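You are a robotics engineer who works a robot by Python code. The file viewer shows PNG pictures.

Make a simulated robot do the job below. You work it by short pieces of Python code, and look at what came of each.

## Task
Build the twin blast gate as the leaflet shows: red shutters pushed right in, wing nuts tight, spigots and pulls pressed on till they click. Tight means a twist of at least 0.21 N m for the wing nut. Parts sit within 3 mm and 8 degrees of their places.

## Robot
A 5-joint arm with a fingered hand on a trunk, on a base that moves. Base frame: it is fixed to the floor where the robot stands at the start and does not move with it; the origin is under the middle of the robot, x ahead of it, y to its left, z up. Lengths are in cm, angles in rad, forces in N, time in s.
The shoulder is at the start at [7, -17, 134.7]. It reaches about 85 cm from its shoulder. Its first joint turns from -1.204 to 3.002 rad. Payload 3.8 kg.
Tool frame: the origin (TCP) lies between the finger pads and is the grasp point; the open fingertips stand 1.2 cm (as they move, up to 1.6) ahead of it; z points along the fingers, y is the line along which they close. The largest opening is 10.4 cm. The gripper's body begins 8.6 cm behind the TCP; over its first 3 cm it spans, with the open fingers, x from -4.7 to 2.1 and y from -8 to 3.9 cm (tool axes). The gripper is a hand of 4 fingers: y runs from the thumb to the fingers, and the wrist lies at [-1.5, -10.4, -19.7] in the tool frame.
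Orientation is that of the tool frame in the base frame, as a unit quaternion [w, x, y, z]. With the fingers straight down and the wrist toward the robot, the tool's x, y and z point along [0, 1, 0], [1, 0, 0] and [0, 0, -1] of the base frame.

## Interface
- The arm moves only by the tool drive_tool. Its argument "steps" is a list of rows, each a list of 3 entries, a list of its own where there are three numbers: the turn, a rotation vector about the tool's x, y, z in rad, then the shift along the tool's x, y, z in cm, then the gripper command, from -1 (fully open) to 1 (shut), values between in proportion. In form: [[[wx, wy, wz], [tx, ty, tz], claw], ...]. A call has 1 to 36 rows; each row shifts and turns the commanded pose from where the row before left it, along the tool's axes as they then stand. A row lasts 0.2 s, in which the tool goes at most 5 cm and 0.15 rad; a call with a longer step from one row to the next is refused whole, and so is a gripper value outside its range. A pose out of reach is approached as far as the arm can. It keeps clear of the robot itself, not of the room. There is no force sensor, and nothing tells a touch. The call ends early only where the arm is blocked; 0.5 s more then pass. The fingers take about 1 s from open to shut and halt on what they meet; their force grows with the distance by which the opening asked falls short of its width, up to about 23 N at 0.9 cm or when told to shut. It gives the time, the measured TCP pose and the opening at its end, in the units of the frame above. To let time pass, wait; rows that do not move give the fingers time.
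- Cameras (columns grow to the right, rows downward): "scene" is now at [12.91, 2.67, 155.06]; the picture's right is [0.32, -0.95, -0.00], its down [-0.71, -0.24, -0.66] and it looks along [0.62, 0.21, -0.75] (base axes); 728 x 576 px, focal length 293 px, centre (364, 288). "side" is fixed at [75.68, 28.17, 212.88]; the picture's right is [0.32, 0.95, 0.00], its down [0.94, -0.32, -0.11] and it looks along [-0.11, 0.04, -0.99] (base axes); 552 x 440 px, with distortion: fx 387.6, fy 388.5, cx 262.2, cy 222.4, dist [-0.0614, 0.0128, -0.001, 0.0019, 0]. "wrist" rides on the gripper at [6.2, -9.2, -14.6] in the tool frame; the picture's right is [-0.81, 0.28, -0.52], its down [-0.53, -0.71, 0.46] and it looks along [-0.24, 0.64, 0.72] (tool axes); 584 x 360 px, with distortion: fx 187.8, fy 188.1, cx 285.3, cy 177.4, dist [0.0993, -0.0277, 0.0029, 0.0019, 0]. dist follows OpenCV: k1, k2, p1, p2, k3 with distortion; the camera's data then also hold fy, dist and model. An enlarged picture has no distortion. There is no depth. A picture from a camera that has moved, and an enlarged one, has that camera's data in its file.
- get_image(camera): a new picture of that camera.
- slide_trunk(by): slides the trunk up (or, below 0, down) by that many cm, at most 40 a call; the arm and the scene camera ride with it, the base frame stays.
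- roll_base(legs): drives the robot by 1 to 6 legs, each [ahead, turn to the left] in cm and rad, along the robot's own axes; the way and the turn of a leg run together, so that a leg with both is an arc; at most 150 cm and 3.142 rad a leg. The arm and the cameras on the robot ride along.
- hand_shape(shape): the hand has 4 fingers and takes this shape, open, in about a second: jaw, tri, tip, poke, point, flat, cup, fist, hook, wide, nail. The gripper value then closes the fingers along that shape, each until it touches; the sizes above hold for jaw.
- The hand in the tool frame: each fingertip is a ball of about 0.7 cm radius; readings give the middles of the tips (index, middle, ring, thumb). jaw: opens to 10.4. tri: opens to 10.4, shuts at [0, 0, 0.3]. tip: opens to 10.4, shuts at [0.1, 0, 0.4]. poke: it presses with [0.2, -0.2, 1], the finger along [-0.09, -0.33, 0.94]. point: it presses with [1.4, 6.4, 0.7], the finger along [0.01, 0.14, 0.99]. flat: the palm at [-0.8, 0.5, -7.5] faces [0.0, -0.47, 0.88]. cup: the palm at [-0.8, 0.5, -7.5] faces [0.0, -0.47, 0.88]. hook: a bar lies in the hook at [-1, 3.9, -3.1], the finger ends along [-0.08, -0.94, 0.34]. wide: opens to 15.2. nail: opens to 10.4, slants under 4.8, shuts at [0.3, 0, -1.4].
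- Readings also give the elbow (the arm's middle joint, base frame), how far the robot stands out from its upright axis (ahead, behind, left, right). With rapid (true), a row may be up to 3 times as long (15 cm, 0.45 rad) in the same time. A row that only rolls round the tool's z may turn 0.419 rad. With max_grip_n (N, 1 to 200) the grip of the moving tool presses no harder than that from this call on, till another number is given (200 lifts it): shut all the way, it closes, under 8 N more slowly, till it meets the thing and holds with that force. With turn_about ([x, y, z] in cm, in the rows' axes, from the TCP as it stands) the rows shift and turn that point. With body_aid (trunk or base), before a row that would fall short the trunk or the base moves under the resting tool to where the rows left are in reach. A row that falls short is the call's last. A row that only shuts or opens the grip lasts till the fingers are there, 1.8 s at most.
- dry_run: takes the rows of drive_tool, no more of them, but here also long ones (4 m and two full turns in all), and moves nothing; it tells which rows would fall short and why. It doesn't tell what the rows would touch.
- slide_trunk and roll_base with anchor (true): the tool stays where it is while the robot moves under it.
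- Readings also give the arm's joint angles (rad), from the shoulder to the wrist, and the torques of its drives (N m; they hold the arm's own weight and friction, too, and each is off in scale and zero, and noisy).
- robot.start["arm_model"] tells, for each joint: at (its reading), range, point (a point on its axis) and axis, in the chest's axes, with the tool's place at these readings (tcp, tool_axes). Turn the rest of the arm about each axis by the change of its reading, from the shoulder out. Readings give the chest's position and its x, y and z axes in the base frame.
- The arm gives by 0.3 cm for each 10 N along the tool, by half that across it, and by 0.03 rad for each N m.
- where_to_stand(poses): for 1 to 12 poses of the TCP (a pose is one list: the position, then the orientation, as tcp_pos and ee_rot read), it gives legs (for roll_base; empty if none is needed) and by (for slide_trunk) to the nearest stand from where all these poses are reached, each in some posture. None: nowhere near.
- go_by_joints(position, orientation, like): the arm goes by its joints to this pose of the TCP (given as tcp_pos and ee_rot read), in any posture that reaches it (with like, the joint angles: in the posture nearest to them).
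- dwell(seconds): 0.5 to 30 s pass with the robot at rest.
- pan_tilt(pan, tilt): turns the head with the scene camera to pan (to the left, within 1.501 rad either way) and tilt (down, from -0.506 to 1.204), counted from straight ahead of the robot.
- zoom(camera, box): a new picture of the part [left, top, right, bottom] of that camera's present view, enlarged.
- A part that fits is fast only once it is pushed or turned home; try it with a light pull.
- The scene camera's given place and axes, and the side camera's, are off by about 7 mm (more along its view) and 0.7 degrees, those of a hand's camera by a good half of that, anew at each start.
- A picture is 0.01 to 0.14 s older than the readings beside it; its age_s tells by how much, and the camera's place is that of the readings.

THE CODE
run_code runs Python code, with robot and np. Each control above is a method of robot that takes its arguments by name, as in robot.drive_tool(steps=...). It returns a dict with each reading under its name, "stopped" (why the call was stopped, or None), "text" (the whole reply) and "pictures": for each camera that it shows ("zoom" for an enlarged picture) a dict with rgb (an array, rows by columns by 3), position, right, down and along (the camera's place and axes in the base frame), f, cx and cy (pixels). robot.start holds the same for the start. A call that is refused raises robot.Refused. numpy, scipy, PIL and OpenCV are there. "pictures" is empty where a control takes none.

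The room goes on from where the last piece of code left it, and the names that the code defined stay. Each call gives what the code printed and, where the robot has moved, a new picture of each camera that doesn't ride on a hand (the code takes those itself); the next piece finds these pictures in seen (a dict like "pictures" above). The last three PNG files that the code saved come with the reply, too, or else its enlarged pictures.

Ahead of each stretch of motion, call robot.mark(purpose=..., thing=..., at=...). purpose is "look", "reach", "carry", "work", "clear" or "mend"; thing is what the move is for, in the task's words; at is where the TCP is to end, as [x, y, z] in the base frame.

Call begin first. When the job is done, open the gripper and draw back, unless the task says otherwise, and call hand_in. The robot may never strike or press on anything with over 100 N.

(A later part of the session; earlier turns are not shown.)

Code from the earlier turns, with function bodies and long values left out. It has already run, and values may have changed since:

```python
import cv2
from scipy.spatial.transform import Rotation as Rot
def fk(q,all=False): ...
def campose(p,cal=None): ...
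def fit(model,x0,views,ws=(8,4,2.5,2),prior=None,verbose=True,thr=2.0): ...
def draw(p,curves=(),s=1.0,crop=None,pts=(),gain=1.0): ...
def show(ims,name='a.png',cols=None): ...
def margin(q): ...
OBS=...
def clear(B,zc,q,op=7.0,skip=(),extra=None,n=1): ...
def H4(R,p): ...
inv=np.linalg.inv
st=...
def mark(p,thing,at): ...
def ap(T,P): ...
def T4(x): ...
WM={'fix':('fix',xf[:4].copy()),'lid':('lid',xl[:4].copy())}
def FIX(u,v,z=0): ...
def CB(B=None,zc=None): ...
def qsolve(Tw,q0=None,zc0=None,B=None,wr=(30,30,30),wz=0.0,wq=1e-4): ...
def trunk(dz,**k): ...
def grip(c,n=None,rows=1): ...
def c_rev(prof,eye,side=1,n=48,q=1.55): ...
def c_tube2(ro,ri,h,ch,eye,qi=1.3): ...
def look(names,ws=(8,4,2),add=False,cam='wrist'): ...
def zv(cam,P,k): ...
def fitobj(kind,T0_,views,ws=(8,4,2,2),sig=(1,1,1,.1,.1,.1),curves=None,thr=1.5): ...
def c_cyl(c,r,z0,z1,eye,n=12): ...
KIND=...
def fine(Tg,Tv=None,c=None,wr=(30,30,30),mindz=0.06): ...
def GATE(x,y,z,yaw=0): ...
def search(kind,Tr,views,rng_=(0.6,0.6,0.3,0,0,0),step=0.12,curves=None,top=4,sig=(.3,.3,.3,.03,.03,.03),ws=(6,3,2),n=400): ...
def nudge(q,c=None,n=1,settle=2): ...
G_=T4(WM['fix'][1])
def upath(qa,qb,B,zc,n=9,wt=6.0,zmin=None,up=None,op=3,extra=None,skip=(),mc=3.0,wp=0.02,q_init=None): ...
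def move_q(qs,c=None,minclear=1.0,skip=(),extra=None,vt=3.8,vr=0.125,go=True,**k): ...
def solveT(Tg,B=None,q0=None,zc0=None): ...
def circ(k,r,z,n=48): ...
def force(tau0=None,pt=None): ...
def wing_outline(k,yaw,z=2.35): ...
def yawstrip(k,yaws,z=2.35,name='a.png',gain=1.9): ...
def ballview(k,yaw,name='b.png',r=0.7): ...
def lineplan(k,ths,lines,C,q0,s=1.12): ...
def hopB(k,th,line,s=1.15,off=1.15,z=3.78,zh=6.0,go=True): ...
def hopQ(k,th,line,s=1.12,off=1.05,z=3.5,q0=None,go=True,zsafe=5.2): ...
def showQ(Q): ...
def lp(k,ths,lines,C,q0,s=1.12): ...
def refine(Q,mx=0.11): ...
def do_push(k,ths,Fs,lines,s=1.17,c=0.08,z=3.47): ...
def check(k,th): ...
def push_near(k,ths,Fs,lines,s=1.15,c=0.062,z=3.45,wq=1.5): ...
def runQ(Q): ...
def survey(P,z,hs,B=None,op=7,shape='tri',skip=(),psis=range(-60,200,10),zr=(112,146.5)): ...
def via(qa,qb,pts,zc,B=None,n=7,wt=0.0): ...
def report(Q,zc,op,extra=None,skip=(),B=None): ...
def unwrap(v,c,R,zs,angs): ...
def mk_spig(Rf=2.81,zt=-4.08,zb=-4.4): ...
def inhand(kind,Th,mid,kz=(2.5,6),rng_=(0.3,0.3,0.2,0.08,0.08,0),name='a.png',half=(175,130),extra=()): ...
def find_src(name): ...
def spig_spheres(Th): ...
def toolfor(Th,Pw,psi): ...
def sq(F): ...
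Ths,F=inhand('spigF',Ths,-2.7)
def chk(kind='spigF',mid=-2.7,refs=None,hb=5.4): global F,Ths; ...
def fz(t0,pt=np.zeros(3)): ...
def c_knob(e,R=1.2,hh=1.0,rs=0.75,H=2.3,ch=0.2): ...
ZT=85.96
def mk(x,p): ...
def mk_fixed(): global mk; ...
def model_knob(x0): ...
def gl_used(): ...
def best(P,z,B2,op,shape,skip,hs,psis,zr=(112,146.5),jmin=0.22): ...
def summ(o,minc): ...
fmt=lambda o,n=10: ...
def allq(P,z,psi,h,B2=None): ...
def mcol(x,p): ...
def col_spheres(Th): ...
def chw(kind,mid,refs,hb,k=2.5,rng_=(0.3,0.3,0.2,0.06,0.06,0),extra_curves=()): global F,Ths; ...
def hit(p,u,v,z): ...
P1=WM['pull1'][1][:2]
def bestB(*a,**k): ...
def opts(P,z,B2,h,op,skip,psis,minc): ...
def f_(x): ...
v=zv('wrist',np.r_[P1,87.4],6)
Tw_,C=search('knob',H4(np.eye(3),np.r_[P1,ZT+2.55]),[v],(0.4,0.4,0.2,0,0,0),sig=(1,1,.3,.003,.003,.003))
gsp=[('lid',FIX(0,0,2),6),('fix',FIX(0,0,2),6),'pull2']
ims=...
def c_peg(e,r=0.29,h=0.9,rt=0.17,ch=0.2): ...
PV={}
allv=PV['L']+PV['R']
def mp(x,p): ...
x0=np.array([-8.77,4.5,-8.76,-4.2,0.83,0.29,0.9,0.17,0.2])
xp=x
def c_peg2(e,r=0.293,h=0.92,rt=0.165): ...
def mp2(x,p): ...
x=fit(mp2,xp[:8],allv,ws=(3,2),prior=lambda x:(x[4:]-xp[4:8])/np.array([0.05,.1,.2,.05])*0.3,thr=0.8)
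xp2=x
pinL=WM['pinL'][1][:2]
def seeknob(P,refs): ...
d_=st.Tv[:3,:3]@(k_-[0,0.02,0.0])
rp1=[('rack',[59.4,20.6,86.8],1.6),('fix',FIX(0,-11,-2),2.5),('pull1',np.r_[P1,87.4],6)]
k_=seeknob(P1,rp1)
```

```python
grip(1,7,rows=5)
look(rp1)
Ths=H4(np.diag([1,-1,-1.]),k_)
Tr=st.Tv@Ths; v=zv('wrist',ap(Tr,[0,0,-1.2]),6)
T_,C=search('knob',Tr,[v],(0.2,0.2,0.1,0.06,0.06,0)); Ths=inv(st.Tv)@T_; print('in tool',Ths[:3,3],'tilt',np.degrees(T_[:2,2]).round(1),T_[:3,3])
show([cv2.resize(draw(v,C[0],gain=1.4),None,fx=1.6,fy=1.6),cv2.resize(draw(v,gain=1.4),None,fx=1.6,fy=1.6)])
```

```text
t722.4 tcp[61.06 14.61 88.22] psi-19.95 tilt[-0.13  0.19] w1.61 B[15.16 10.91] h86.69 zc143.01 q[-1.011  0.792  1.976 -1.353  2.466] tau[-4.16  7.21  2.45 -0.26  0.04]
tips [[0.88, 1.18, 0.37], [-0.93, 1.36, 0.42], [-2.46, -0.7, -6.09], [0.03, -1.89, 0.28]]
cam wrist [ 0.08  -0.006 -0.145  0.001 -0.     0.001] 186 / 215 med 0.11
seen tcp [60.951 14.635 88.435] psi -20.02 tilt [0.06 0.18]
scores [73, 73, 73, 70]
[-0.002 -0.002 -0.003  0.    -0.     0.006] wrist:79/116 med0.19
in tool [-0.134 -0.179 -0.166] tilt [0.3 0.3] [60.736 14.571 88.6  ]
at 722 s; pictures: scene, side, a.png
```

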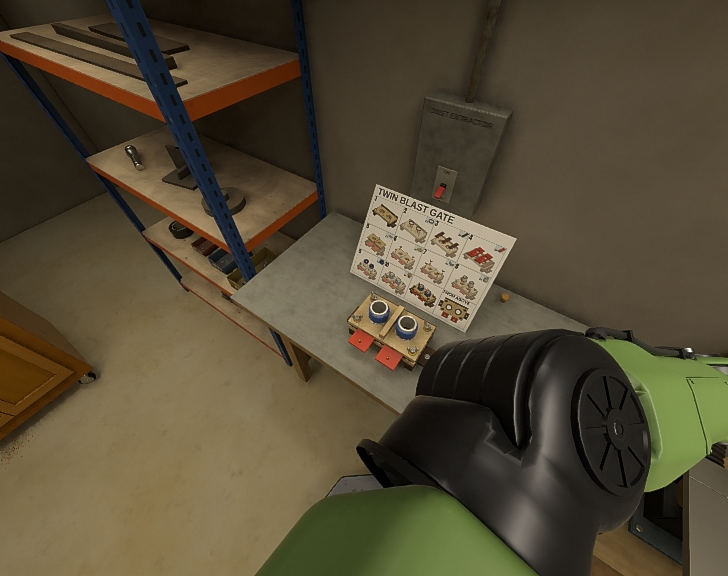

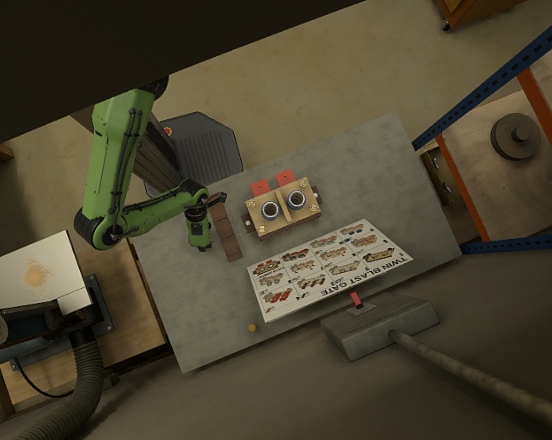

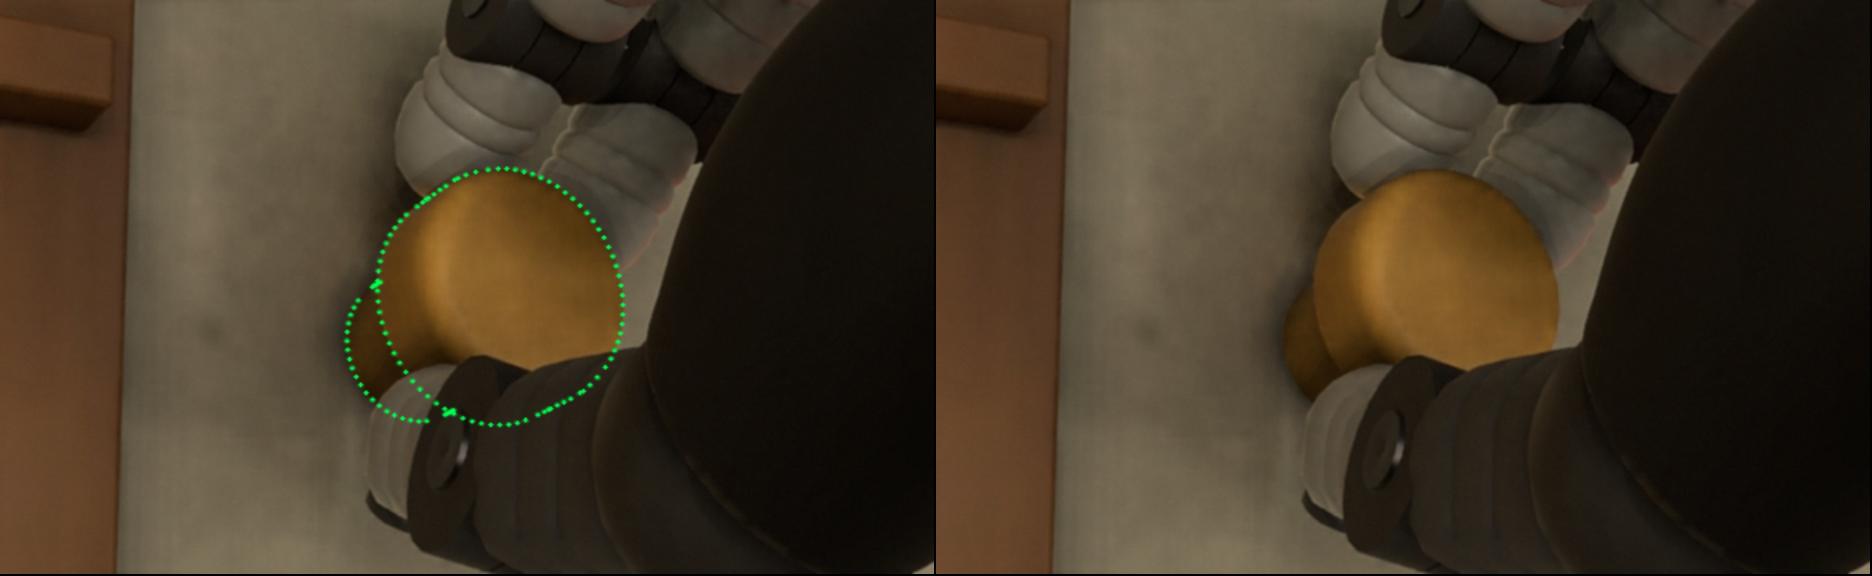

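```python
OBS.pop('pull1',None); WM.pop('pull1',None)
def knob_spheres(Th): return np.c_[ap(Th,np.array([[0,0,-0.9],[0,0,-1.8]])),[1.3,0.9]]
exs=knob_spheres(Ths)
for psi in (42,45,48,52):
    TgP=toolfor(Ths,np.r_[pinL,WM['pinL'][1][2]+2.55],psi); qP,zcP=solveT(TgP,q0=np.array([-0.36,0.6,2.2,-1.4,1.05]),zc0=139); print(psi,qP,zcP,margin(qP),clear(st.B,zcP,qP,3.8,('table','fix','legR','pinL','shL'),None,n=3))
TgP=toolfor(Ths,np.r_[pinL,WM['pinL'][1][2]+2.55],45); qP,zcP=solveT(TgP,q0=np.array([-0.36,0.6,2.2,-1.4,1.05]),zc0=139)
Q=upath(st.q,qP,st.B,147,n=8,wt=1.0,op=2.2,extra=exs,mc=3.0)
```

```text
42 [-0.33   0.601  2.246 -1.52   1.095] 137.02207101118236 0.2671856425848147 [(1.2, 'nutFL'), (1.5, 'colL'), (1.6, 'stud0')]
45 [-0.354  0.593  2.205 -1.431  1.059] 138.57811531482378 0.30815404396289914 [(1.2, 'nutFL'), (1.6, 'stud0'), (1.6, 'colL')]
48 [-0.374  0.582  2.158 -1.341  1.016] 140.2449465719899 0.35536278268509625 [(1.2, 'nutFL'), (1.5, 'stud0'), (1.7, 'spigL')]
52 [-0.392  0.557  2.081 -1.213  0.949] 142.76958394643066 0.4326621903285104 [(1.2, 'nutFL'), (1.4, 'stud0'), (1.7, 'spigL')]
[60. 19. 94.] psi -12 tilt 0 (4.5, 'rib3') | [60. 23. 96.] psi -4 tilt 0 (6.1, 'nutFR') | [59. 27. 99.] psi 2 tilt 1 (3.4, 'nutFR') | [ 58.  31. 101.] psi 10 tilt 1 (2.9, 'spigR') | [ 56.  34. 102.] psi 17 tilt 1 (3.0, 'spigR') | [ 55.  37. 103.] psi 24 tilt 0 (4.1, 'spigR') | [ 54.  40. 103.] psi 31 tilt 0 (5.0, 'spigR') | [ 52.  42. 103.] psi 38 tilt 0 (5.2, 'spigL') | [ 51.  45. 103.] psi 45 tilt 0 (5.7, 'spigL') |
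at 722 s; pictures: none, as the robot has not moved
```

```python
mark('carry','wooden pull onto the left shutter pin',TgP[:3,3])
trunk(147-st.zc)
Q=upath(st.q,qP,st.B,st.zc,n=8,wt=1.0,op=2.2,extra=exs,mc=3.0)
move_q(Q,1,extra=exs,op=2.2,vt=2.8,max_grip_n=12)
trunk(zcP+2.55-st.zc)
def chp(side,k=7,rng_=(0.2,0.2,0.1,0.06,0.06,0),pin=True):
    global Ths,F
    y=4.5 if side=='L' else -4.2
    refs=[('lid',FIX(-5,y,2.1),2.0),('sh'+side,FIX(-8.8,y,0.8),3),('spig'+side,FIX(0,y,5),2.5)]
    look(refs); Tr=st.Tv@Ths; v=zv('wrist',ap(Tr,[0,0,-2.0]),k)
    T,C=search('knob',Tr,[v],rng_); Ths=inv(st.Tv)@T; F=inv(G_)@T; cs=list(C[0])
    print('in tool',Ths[:3,3].round(2),'tilt',np.degrees(F[:2,2]).round(1),'top',F[:3,3],'bottom',ap(F,[0,0,-2.55]),'tips',st.tips[[0,1,3]].tolist()); force(pt=np.zeros(3))
    if pin:
        Tp,Cp=fitobj('peg',T4(WM['pin'+side][1]),[v],ws=(8,4,2),sig=(.3,.3,.02,.002,.002,.002),thr=0.8); print('pin',(inv(G_)@Tp)[:3,3],'model',ap(inv(G_),WM['pin'+side][1][:3])); cs+=list(Cp[0])
    show([cv2.resize(draw(v,cs,gain=1.4),None,fx=1.6,fy=1.6),cv2.resize(draw(v,gain=1.4),None,fx=1.6,fy=1.6)])
chp('L',k=6)
```

```text
t723.5 tcp[60.97 14.55 92.22] psi-19.95 tilt[0.03 0.16] w1.75 B[15.21 10.91] h86.69 zc146.81 q[-1.012  0.794  1.977 -1.353  2.466] tau[-4.41  7.33  3.01 -0.51  0.07]
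[62. 19. 94.] psi -12 tilt 1 (3.6, 'rib3') | [62. 23. 96.] psi -5 tilt 3 (5.5, 'rib3') | [62. 27. 98.] psi 1 tilt 5 (3.2, 'nutBR') | [ 62.  31. 101.] psi 8 tilt 6 (2.9, 'spigR') | [ 60.  35. 103.] psi 15 tilt 6 (2.9, 'spigR') | [ 59.  38. 104.] psi 21 tilt 4 (3.5, 'spigR') | [ 56.  41. 103.] psi 28 tilt 2 (3.9, 'spigL') | [ 54.  43. 103.] psi 36 tilt 0 (4.6, 'spigL') | [ 51.  45. 102.] psi 45 tilt 0 (5.5, 'spigL') | 
rows 16 off 0.02 share 0.4 clear 2.1 spigR
t727.2 tcp[ 51.02  44.83 102.32] psi45.08 tilt[0.13 0.32] w1.65 B[15.18 10.91] h86.69 zc146.81 q[-0.363  0.602  2.203 -1.417  1.068] tau[2.35 9.   4.74 0.33 0.01]
t728.4 tcp[50.95 44.86 96.73] psi44.97 tilt[0.09 0.21] w1.62 B[15.13 10.88] h86.69 zc141.19 q[-0.361  0.6    2.206 -1.424  1.068] tau[1.6  9.08 4.62 0.39 0.1 ]
cam wrist [-0.066 -0.125 -0.053 -0.     0.     0.001] 189 / 294 med 0.32
seen tcp [50.899 44.963 96.757] psi 45.01 tilt [0.14 0.28]
scores [70, 70, 70, 69]
[ 0.001  0.002  0.003  0.    -0.    -0.004] wrist:75/116 med0.17
in tool [-0.14 -0.2  -0.19] tilt [0.1 0.1] top [-8.863  4.569  6.039] bottom [-8.869  4.564  3.489] tips [[0.89, 1.19, 0.41], [-0.86, 1.24, 0.37], [0.02, -1.94, 0.23]]
   push: gate [-0.   0.7 -0.6] tool [0.5 0.5 0.6] resid [-1.4  0.8  0.1  0.5  0.3] sd [0.7 0.8 0.9]
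[-0.    -0.01   0.014  0.002  0.    -0.   ] wrist:51/54 med0.19
pin [-8.876  4.527  0.832] model [-8.875  4.536  0.819]
at 728 s; pictures: scene, side, a.png
```

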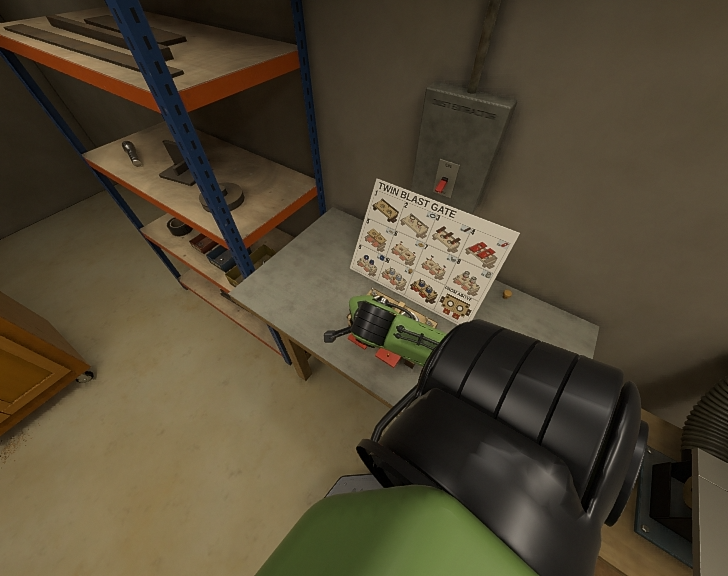

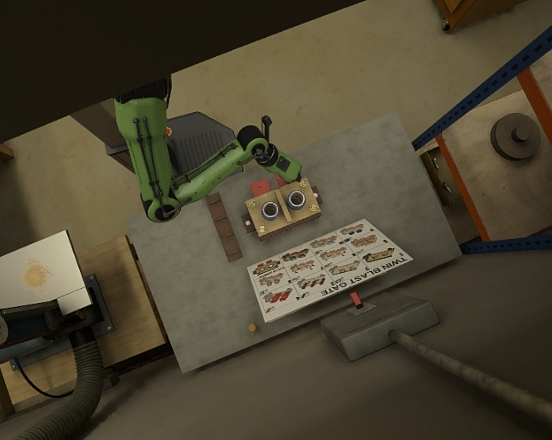

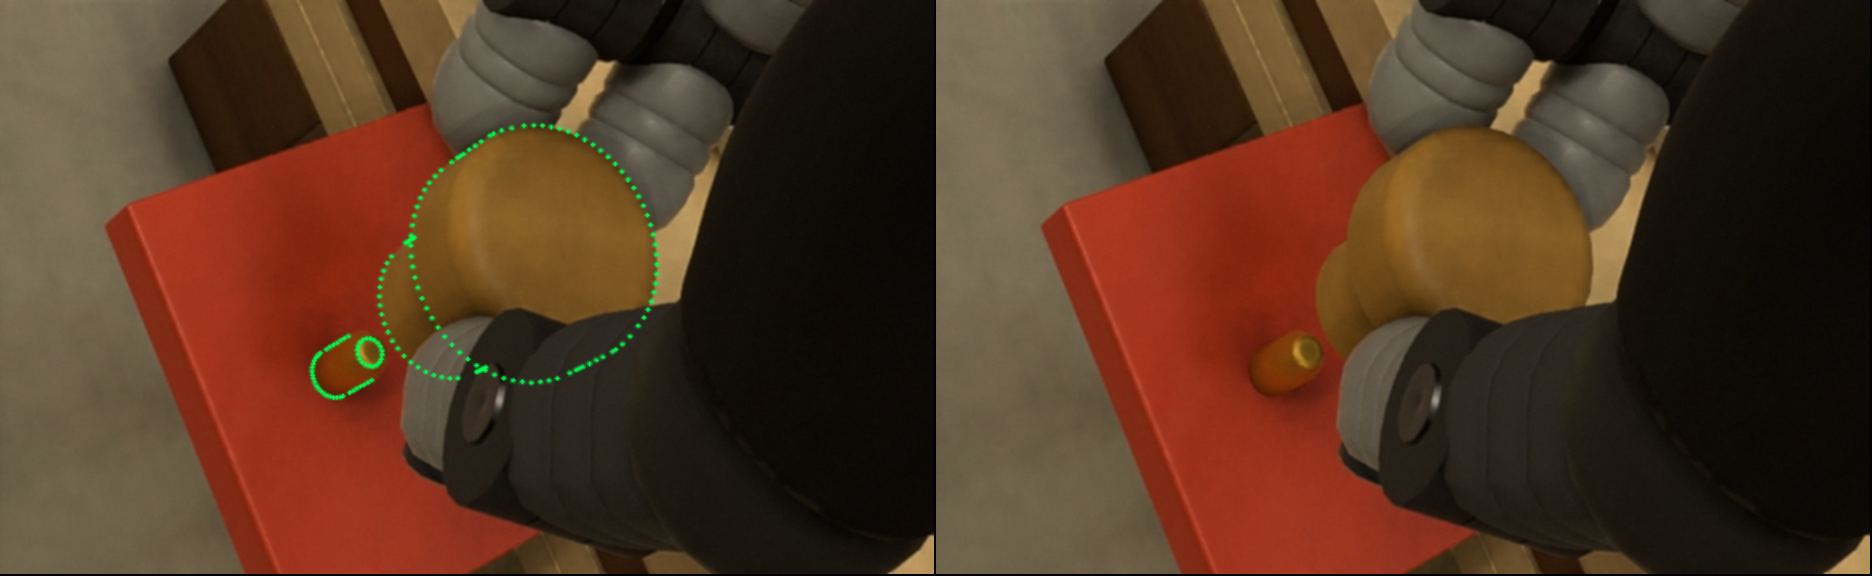

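```python
trunk(-1.58)
chp('L',k=6,pin=False)
```

```text
t729.3 tcp[50.85 45.   95.05] psi45.08 tilt[0.26 0.02] w1.62 B[15.01 10.9 ] h86.69 zc139.67 q[-0.36   0.597  2.201 -1.421  1.063] tau[1.94 8.54 4.62 0.34 0.  ]
cam wrist [-0.057 -0.067  0.084 -0.    -0.001  0.001] 167 / 280 med 0.47
seen tcp [50.931 45.016 95.061] psi 45.02 tilt [0.11 0.18]
scores [70, 70, 70, 69]
[ 0.001  0.003  0.005  0.001 -0.    -0.021] wrist:77/116 med0.19
in tool [-0.14 -0.21 -0.2 ] tilt [0.1 0.1] top [-8.837  4.615  4.355] bottom [-8.843  4.609  1.805] tips [[0.89, 1.19, 0.41], [-0.86, 1.24, 0.37], [0.02, -1.94, 0.23]]
   push: gate [-0.1  0.2 -0.4] tool [0.2 0.  0.4] resid [-0.3  0.   0.   0.8 -1.5] sd [0.6 0.8 0.9]
at 729 s; pictures: scene, side, a.png
```

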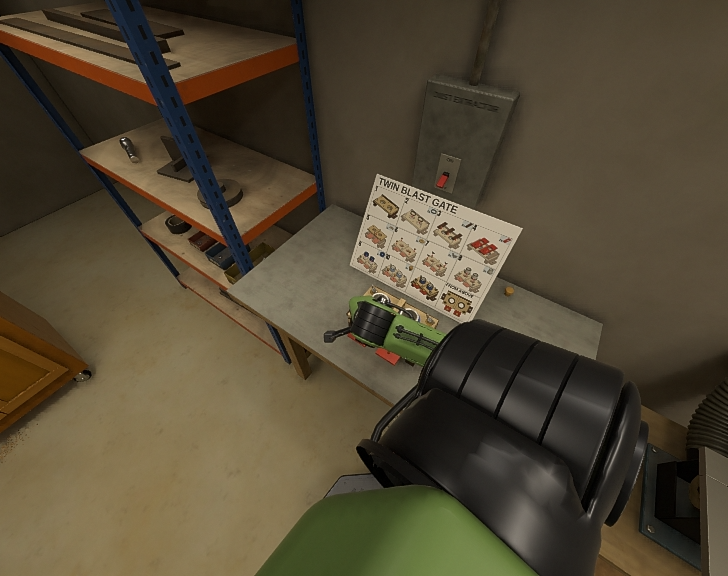

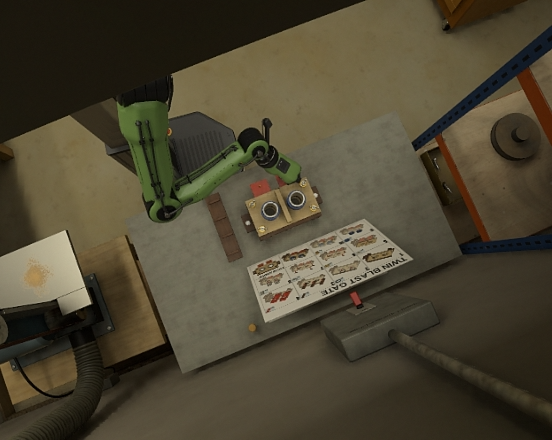

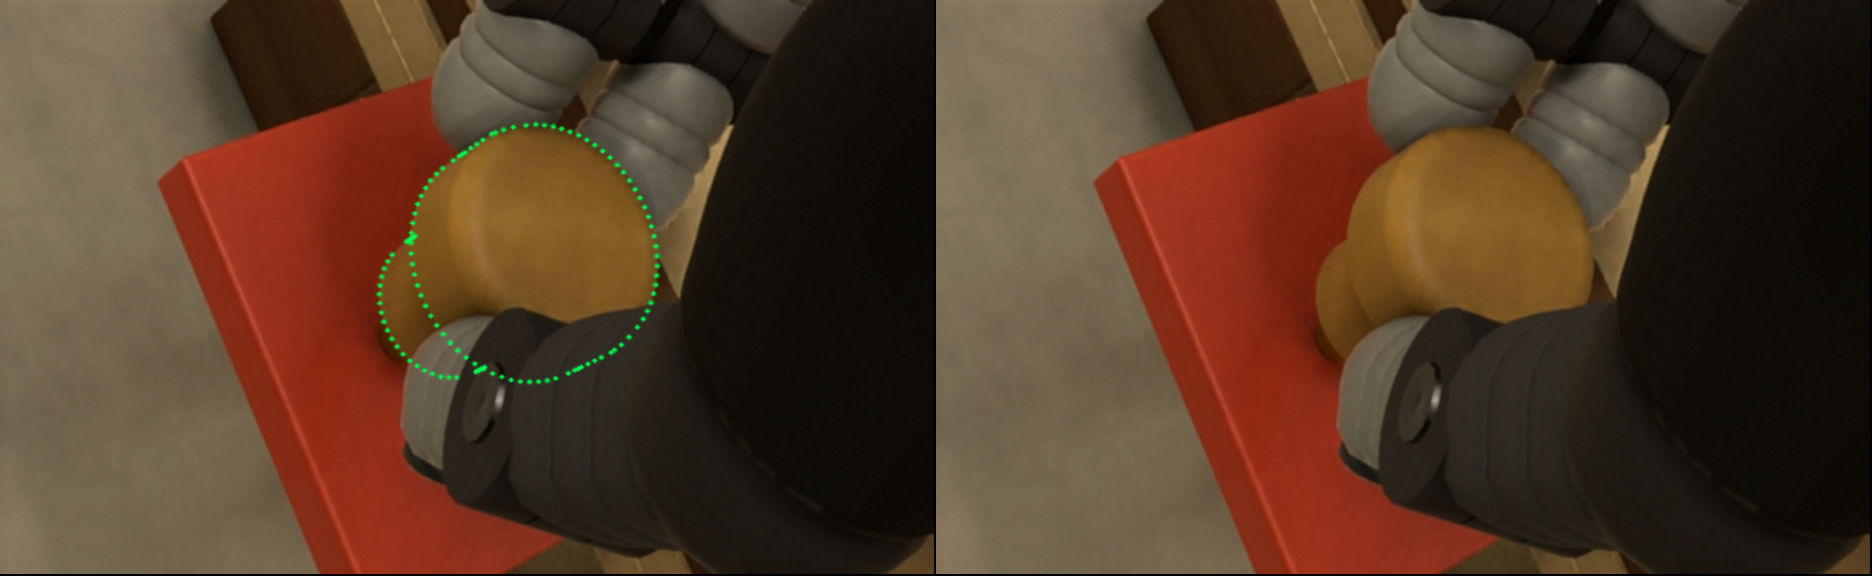

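```python
trunk(-0.7)
chp('L',k=6,pin=False)
```

```text
t730.0 tcp[50.91 44.95 94.22] psi44.97 tilt[0.15 0.06] w1.62 B[15.09 10.93] h86.69 zc138.86 q[-0.36   0.597  2.203 -1.422  1.065] tau[2.22 9.42 4.7  0.33 0.06]
cam wrist [ 0.03  -0.008  0.03   0.    -0.001 -0.   ] 163 / 265 med 0.47
seen tcp [50.902 44.95  94.334] psi 45.05 tilt [0.19 0.03]
scores [74, 74, 74, 74]
[-0.003 -0.006 -0.007  0.001 -0.    -0.019] wrist:82/116 med0.20
in tool [-0.14 -0.21 -0.2 ] tilt [0.4 0.3] top [-8.865  4.552  3.626] bottom [-8.881  4.539  1.076] tips [[0.89, 1.19, 0.41], [-0.86, 1.24, 0.37], [0.02, -1.94, 0.23]]
   push: gate [0.8 0.4 0.3] tool [-0.2  0.9 -0.3] resid [-0.5  0.3  0.1  0.3 -0.2] sd [0.6 0.8 0.9]
at 730 s; pictures: scene, side, a.png
```

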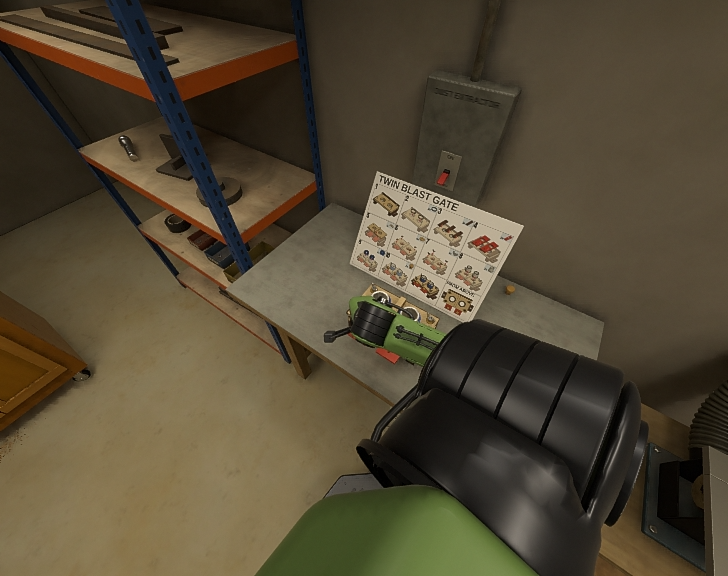

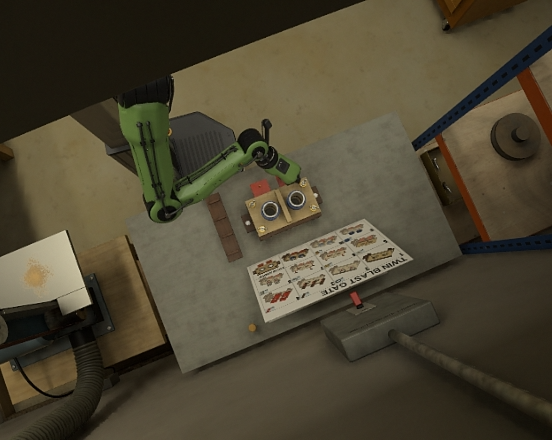

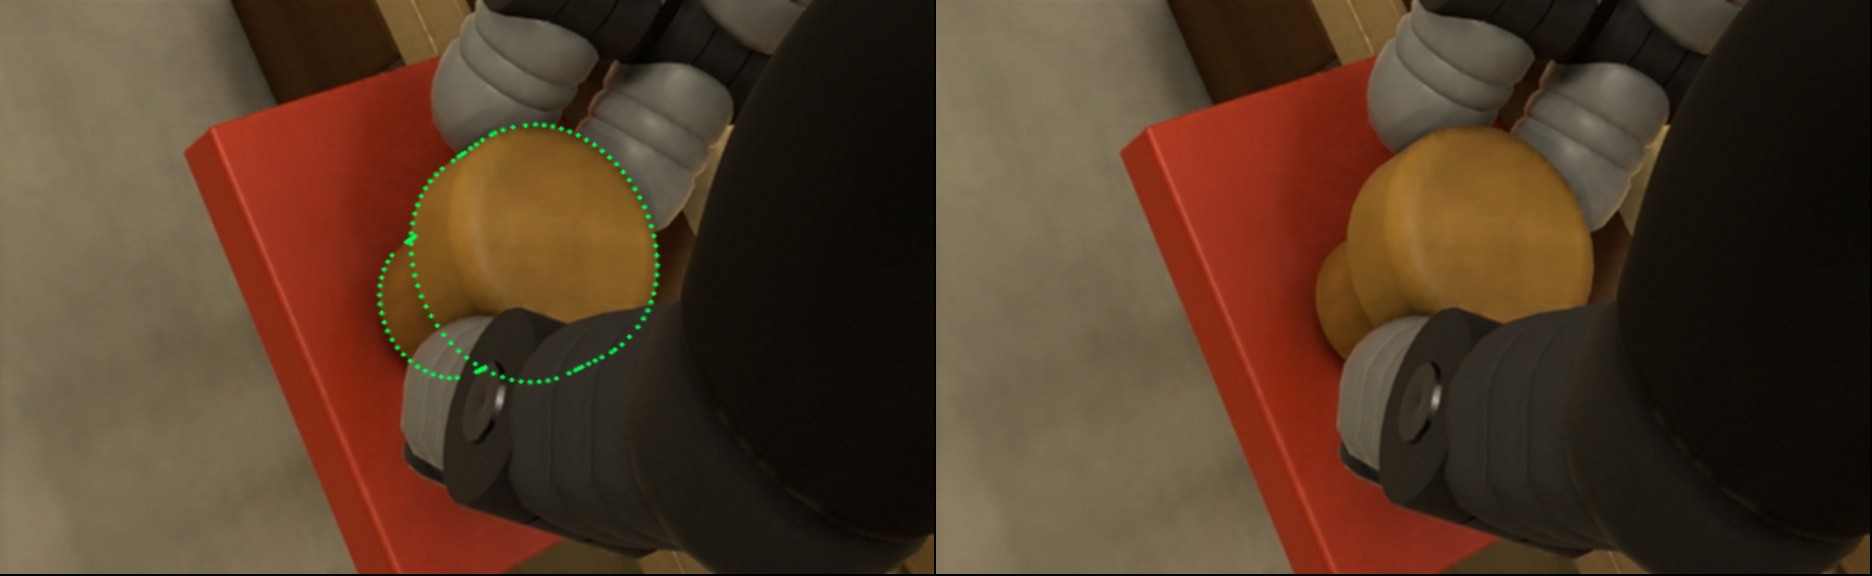

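```python
mark('work','press the wooden pull onto the left pin till it clicks',st.T[:3,3]-[0,0,0.5])
trunk(-0.8)
chp('L',k=6,pin=False)
```

```text
t730.9 tcp[50.9  44.86 93.99] psi45.18 tilt[0.24 0.27] w1.67 B[15.03 10.81] h86.67 zc138.21 q[-0.358  0.599  2.208 -1.426  1.065] tau[-0.21  4.7   2.55  0.19  0.08]
cam wrist [-0.061 -0.057  0.071  0.    -0.002  0.001] 150 / 255 med 0.55
seen tcp [50.928 44.987 93.919] psi 45.02 tilt [0.22 0.29]
scores [69, 69, 69, 66]
[-0.002 -0.002 -0.004 -0.001 -0.001 -0.043] wrist:75/116 med0.19
in tool [-0.19 -0.22 -0.32] tilt [-0.4 -0.2] top [-8.814  4.541  3.334] bottom [-8.796  4.549  0.784] tips [[0.9, 0.98, 0.32], [-0.91, 1.31, 0.26], [-0.07, -1.86, 0.29]]
   push: gate [-3.2  1.3 -8.6] tool [ 3.  -1.6  8.6] resid [-0.5  0.2 -0.1  0.2  0.1] sd [0.7 0.8 0.9]
at 731 s; pictures: scene, side, a.png
```

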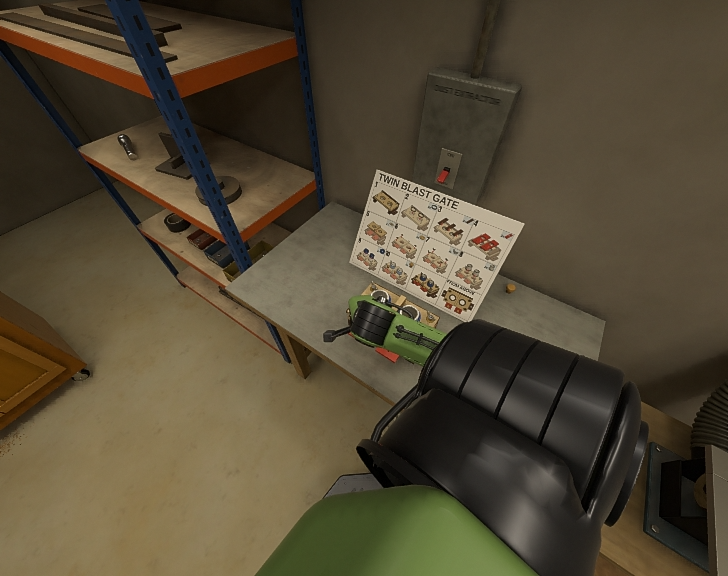

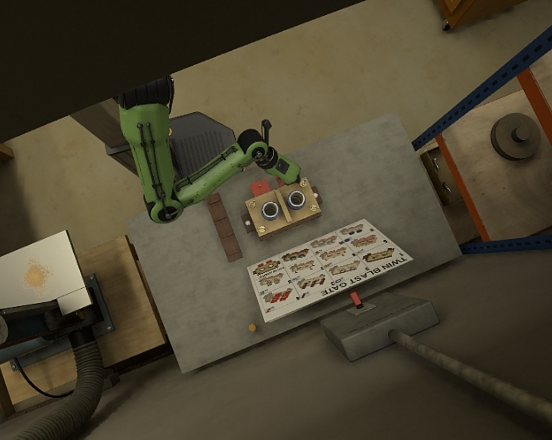

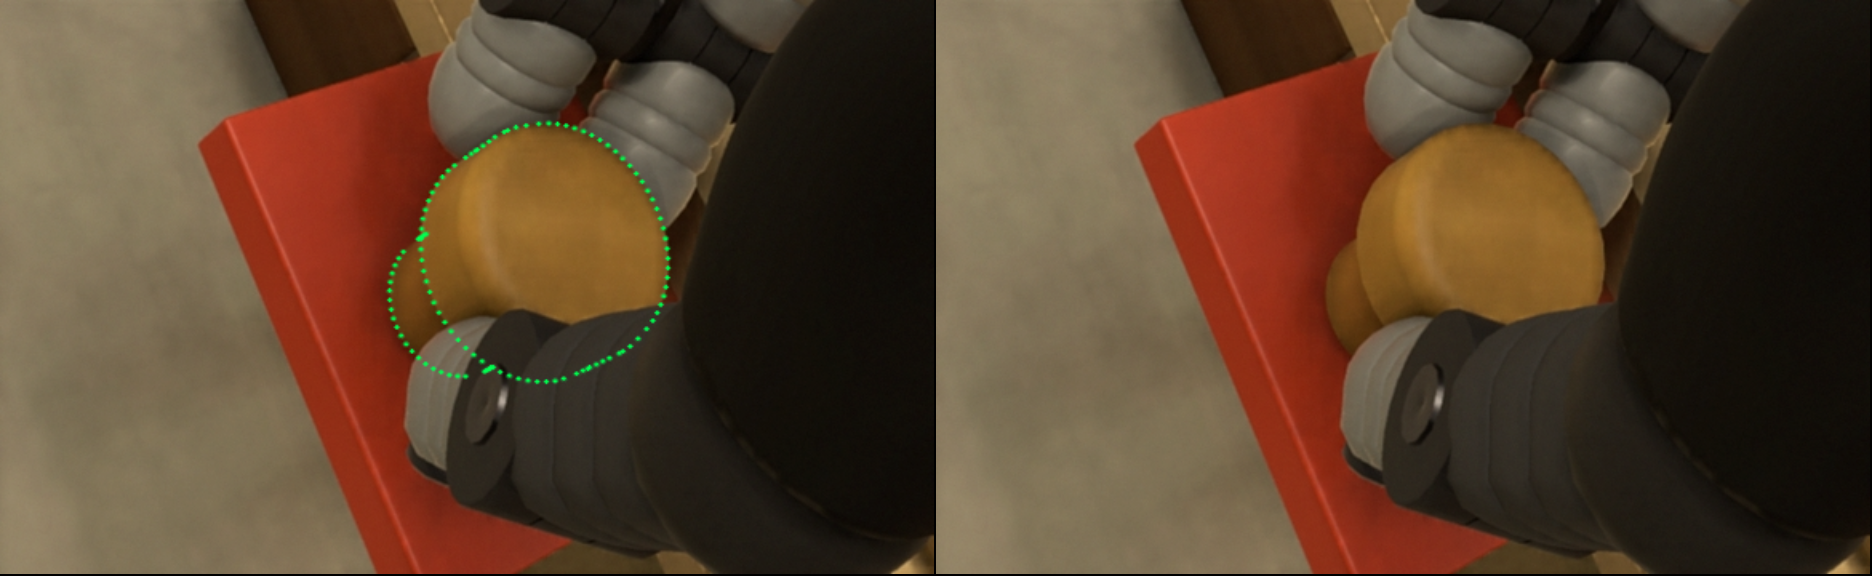

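```python
WM['topL']=('spig',WM['spigL'][1].copy()); WM['topR']=('spig',WM['spigR'][1].copy())
def chp(side,k=6,rng_=(0.2,0.2,0.1,0.06,0.06,0),pin=False):
    global Ths,F,Fsh
    y=4.5 if side=='L' else -4.2
    refs=[('lid',FIX(-5,y,2.1),1.6),('fix',FIX(-5,y,0),1.6),('top'+side,FIX(0,y,6),2.5)]
    look(refs); Tr=st.Tv@Ths; v=zv('wrist',ap(Tr,[0,0,-2.0]),k)
    T,C=search('knob',Tr,[v],rng_); Ths=inv(st.Tv)@T; F=inv(G_)@T; cs=list(C[0])
    print('in tool',Ths[:3,3].round(2),'tilt',np.degrees(F[:2,2]).round(1),'top',F[:3,3],'bottom',ap(F,[0,0,-2.55]),'tips',st.tips[[0,1,3]].tolist()); force(pt=np.zeros(3))
    v2=zv('wrist',FIX(-8.8,y,0.8),3)
    Ts_,Cs=fitobj('shf',T4(WM['sh'+side][1]),[v2],ws=(8,4,2),sig=(.3,.3,.003,.001,.001,.03)); Fsh=inv(G_)@Ts_; print('shutter: pin at',ap(Fsh,[-8.8,0,0]))
    if pin:
        Tp,Cp=fitobj('peg',T4(WM['pin'+side][1]),[v],ws=(8,4,2),sig=(.3,.3,.02,.002,.002,.002),thr=0.8); print('pin',(inv(G_)@Tp)[:3,3],'model',ap(inv(G_),WM['pin'+side][1][:3])); cs+=list(Cp[0])
    show([cv2.resize(draw(v,cs,gain=1.4),None,fx=1.6,fy=1.6),cv2.resize(draw(v2,Cs[0],gain=1.4),None,fx=1.6,fy=1.6)])
chp('L')
trunk(-0.35)
chp('L')
```

```text
cam wrist [-0.087 -0.001  0.075 -0.001 -0.001 -0.001] 126 / 228 med 0.59
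seen tcp [50.912 44.931 93.88 ] psi 45.07 tilt [0.12 0.24]
scores [70, 69, 69, 69]
[-0.008 -0.006 -0.012 -0.004 -0.005 -0.024] wrist:83/116 med0.26
in tool [-0.2  -0.22 -0.3 ] tilt [-0.6 -0.5] top [-8.827  4.482  3.278] bottom [-8.8    4.505  0.728] tips [[0.9, 0.98, 0.32], [-0.91, 1.31, 0.26], [-0.07, -1.86, 0.29]]
   push: gate [-3.2  1.3 -8.6] tool [ 3.  -1.6  8.6] resid [-0.5  0.2 -0.1  0.2  0.1] sd [0.7 0.8 0.9]
[ 0.048 -0.081 -0.     0.    -0.016 -0.004] wrist:66/90 med0.07
shutter: pin at [-8.823  4.482  0.698]
t731.6 tcp[50.77 44.91 93.84] psi45.23 tilt[0.32 0.49] w1.79 B[15.12 10.75] h86.67 zc137.91 q[-0.356  0.6    2.217 -1.435  1.065] tau[-1.35  4.67  1.01  0.09  0.08]
cam wrist [-0.063  0.005  0.053  0.    -0.001  0.002] 142 / 233 med 0.53
seen tcp [50.746 44.956 93.904] psi 45.12 tilt [0.38 0.46]
scores [73, 73, 72, 72]
[ 0.003  0.005  0.008  0.001  0.001 -0.014] wrist:79/116 med0.19
in tool [-0.24 -0.14 -0.45] tilt [-0.4 -0.1] top [-8.911  4.539  3.446] bottom [-8.892  4.542  0.896] tips [[0.91, 1.32, 0.28], [-0.91, 1.43, 0.28], [-0.09, -1.73, 0.21]]
   push: gate [ -2.    2.2 -12.6] tool [ 3.  -0.1 12.6] resid [-1.6  0.7 -0.1  0.5  0.6] sd [0.7 0.8 0.9]
[-0.03  -0.043 -0.     0.    -0.    -0.007] wrist:64/90 med0.07
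shutter: pin at [-8.902  4.544  0.834]
at 732 s; pictures: scene, side, a.png
```

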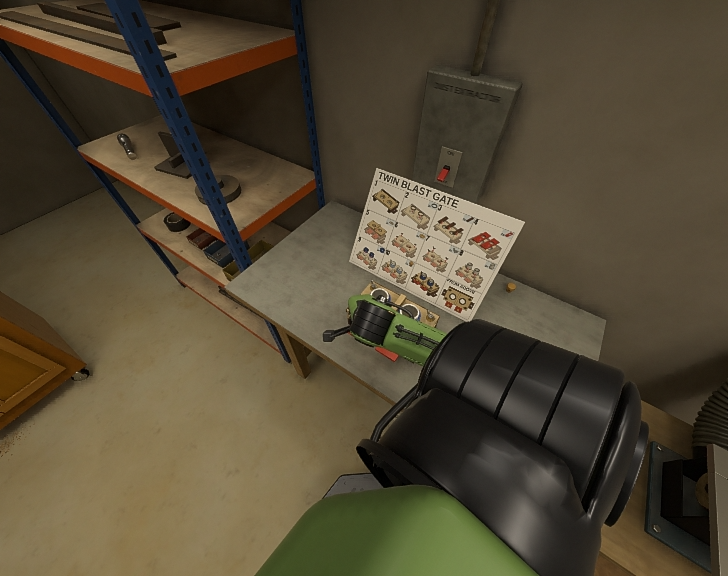

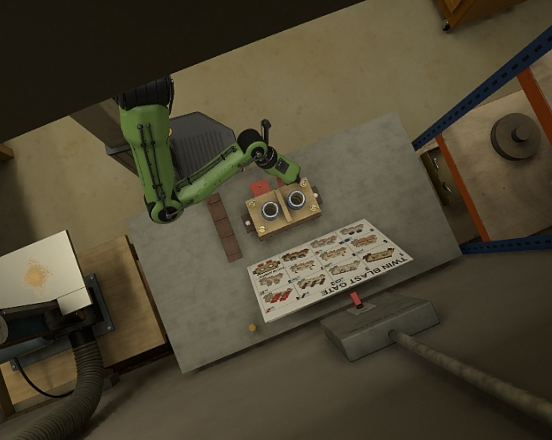

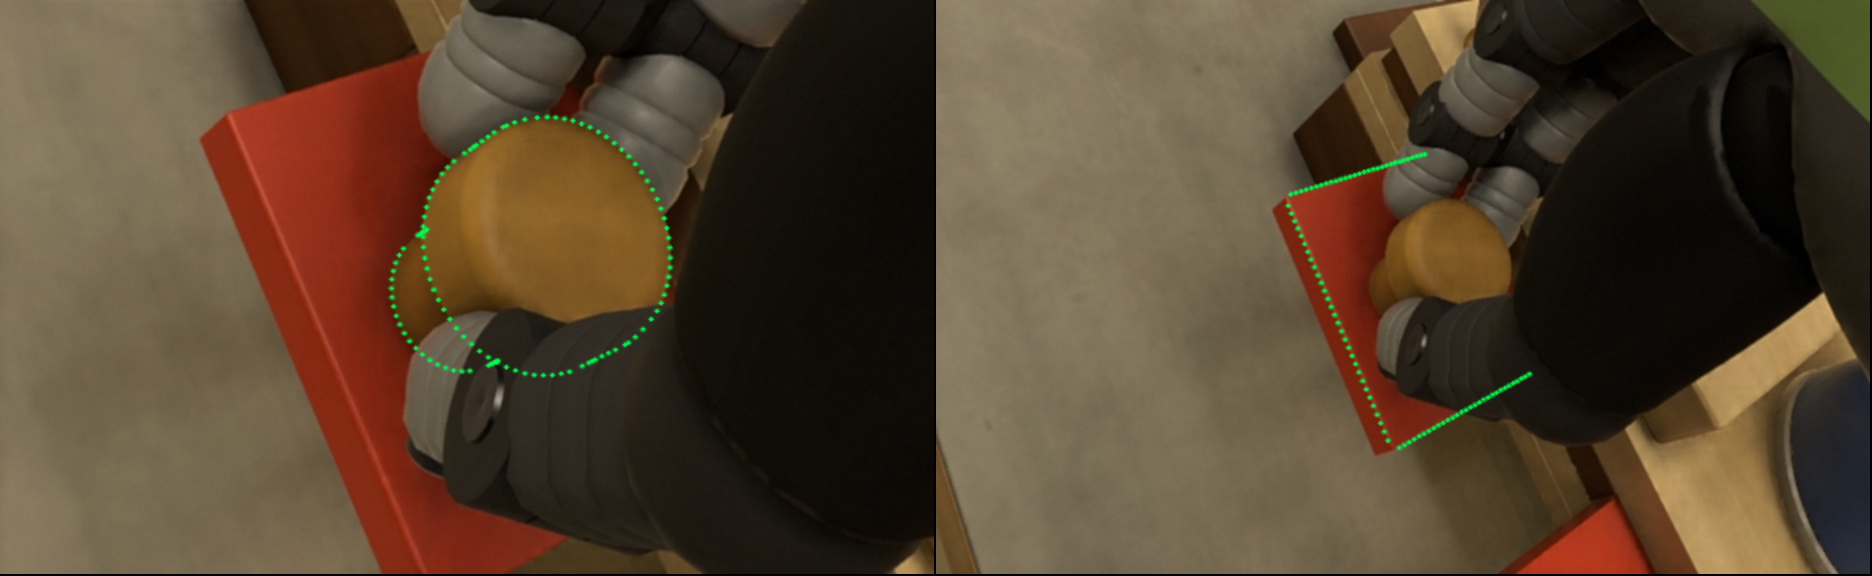

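```python
trunk(0.8)
chp('L')
```

```text
t732.4 tcp[50.88 44.91 93.97] psi45.08 tilt[0. 0.] w1.65 B[15.12 10.89] h86.72 zc138.65 q[-0.36   0.597  2.201 -1.421  1.063] tau[2.16 8.7  4.88 0.16 0.01]
cam wrist [-0.15  -0.112 -0.021 -0.001 -0.001 -0.001] 118 / 238 med 0.63
seen tcp [50.89  44.918 93.985] psi 45.19 tilt [0.04 0.04]
scores [71, 71, 70, 70]
[ 0.004  0.005  0.01   0.     0.    -0.071] wrist:79/116 med0.23
in tool [-0.17 -0.17 -0.3 ] tilt [ 0.1 -0.2] top [-8.832  4.521  3.379] bottom [-8.836  4.528  0.829] tips [[0.97, 1.22, 0.42], [-0.93, 1.36, 0.38], [-0.02, -1.94, 0.26]]
   push: gate [-0.1 -0.8  0.9] tool [-0.5 -0.6 -0.9] resid [ 0.3 -0.2 -0.   0.2 -0.7] sd [0.6 0.8 0.9]
[ 0.032 -0.149 -0.    -0.    -0.007 -0.016] wrist:68/90 med0.08
shutter: pin at [-8.839  4.52   0.772]
at 732 s; pictures: scene, side, a.png
```

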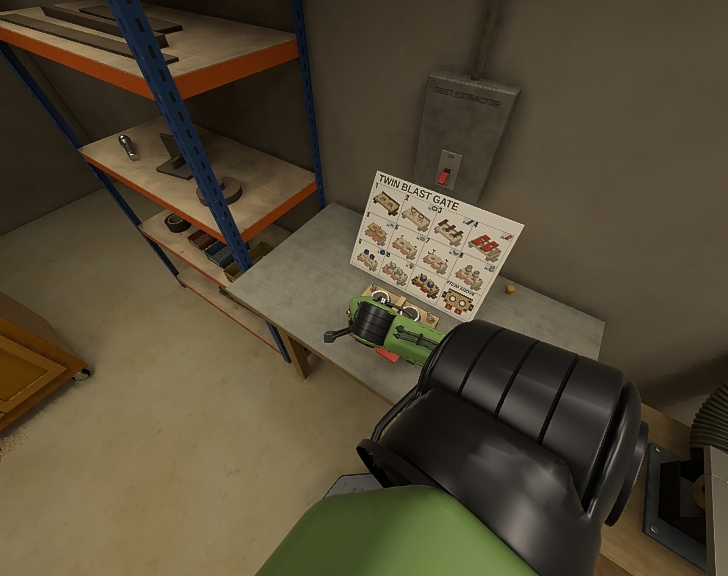

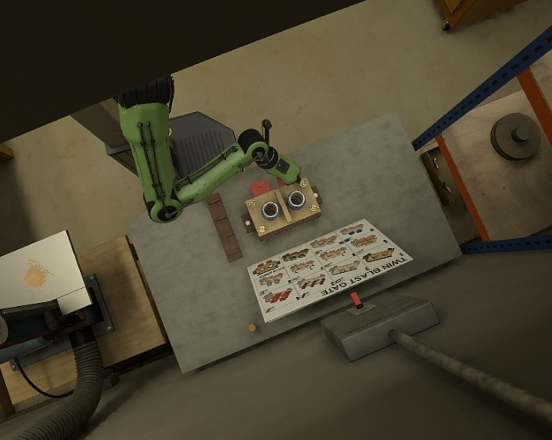

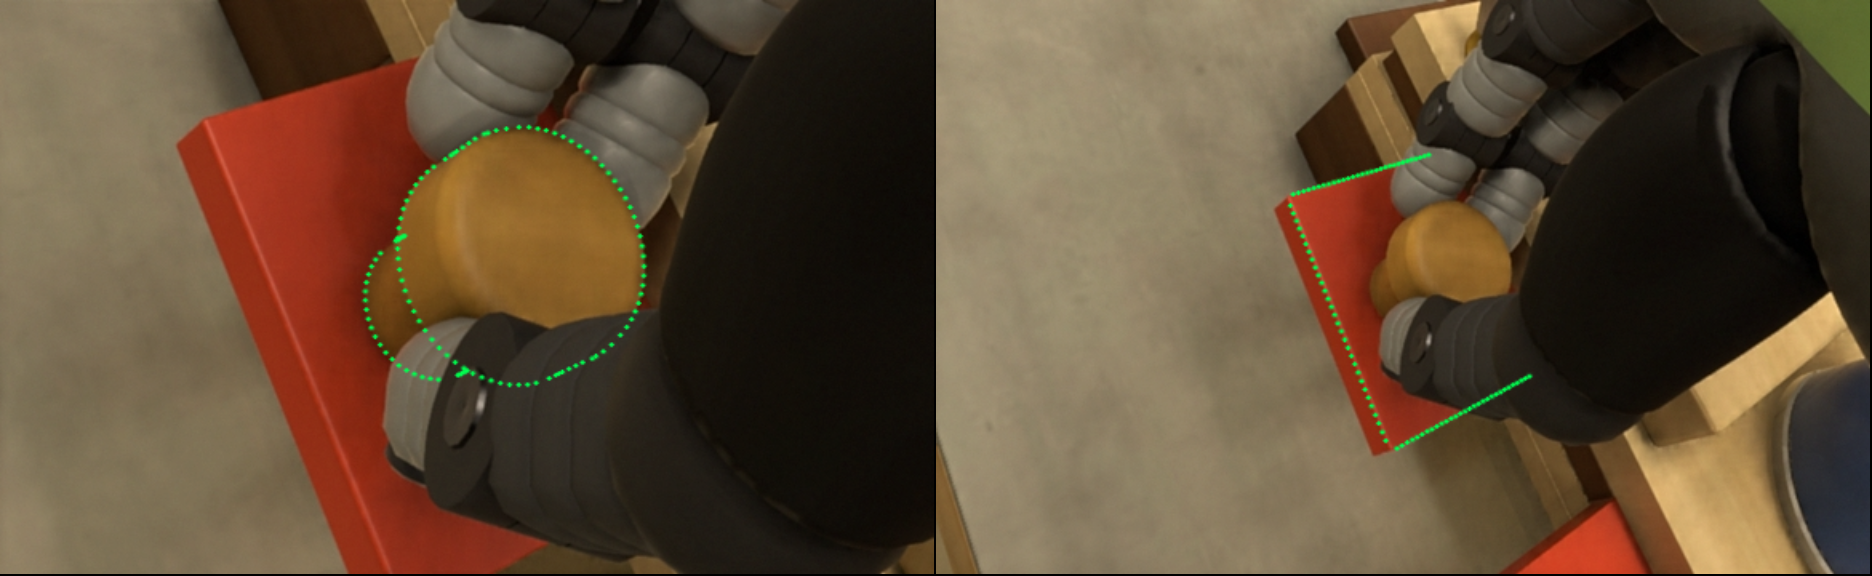

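```python
def slide(dx,dy,dz=0.0,c=None,go=True):
    Tm=CB()@fk(st.q); Tt=H4(Tm[:3,:3],Tm[:3,3]+G_[:3,:3]@[dx,dy,dz])
    q,zc,e=qsolve(Tt,wr=(3,3,1),wz=100); print('dq',(q-st.q).round(3),round(zc-st.zc,3),e)
    if go: nudge(q,c,2)
mark('work','push the left red shutter right in',st.T[:3,3]+G_[:3,:3]@[0.3,0,0])
sv=lambda y:zv('side',FIX(-9,y,0.8),14)
slide(0.35,0)
chp('L')
```

```text
dq [ 0.001  0.008 -0.005 -0.     0.012] 0.0 (np.float64(0.0), array([ 0.05, -0.18, -0.55]))
t733.4 tcp[51.07 44.87 94.14] psi44.35 tilt[0.24 0.27] w1.59 B[14.77 10.94] h86.70 zc138.68 q[-0.363  0.606  2.199 -1.419  1.08 ] tau[ 2.59 11.12  3.1   0.15  0.01]
cam wrist [ 0.008 -0.124  0.073  0.001 -0.001 -0.001] 120 / 234 med 0.61
seen tcp [51.013 44.895 94.104] psi 44.53 tilt [0.15 0.29]
scores [74, 74, 73, 73]
[-0.001 -0.002 -0.003 -0.001 -0.001 -0.004] wrist:79/116 med0.17
in tool [-0.16 -0.29 -0.24] tilt [ 0.2 -0.1] top [-8.811  4.423  3.438] bottom [-8.819  4.428  0.888] tips [[0.86, 1.13, 0.43], [-0.97, 1.24, 0.34], [-0.05, -1.94, 0.36]]
   push: gate [ 4.9  1.5 -1.7] tool [-2.1  4.7  1.7] resid [ 0.  -0.1 -0.   0.1 -0.4] sd [0.7 0.8 0.9]
[ 0.039 -0.159  0.    -0.     0.    -0.006] wrist:69/90 med0.07
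shutter: pin at [-8.834  4.421  0.84 ]
at 733 s; pictures: scene, side, a.png
```

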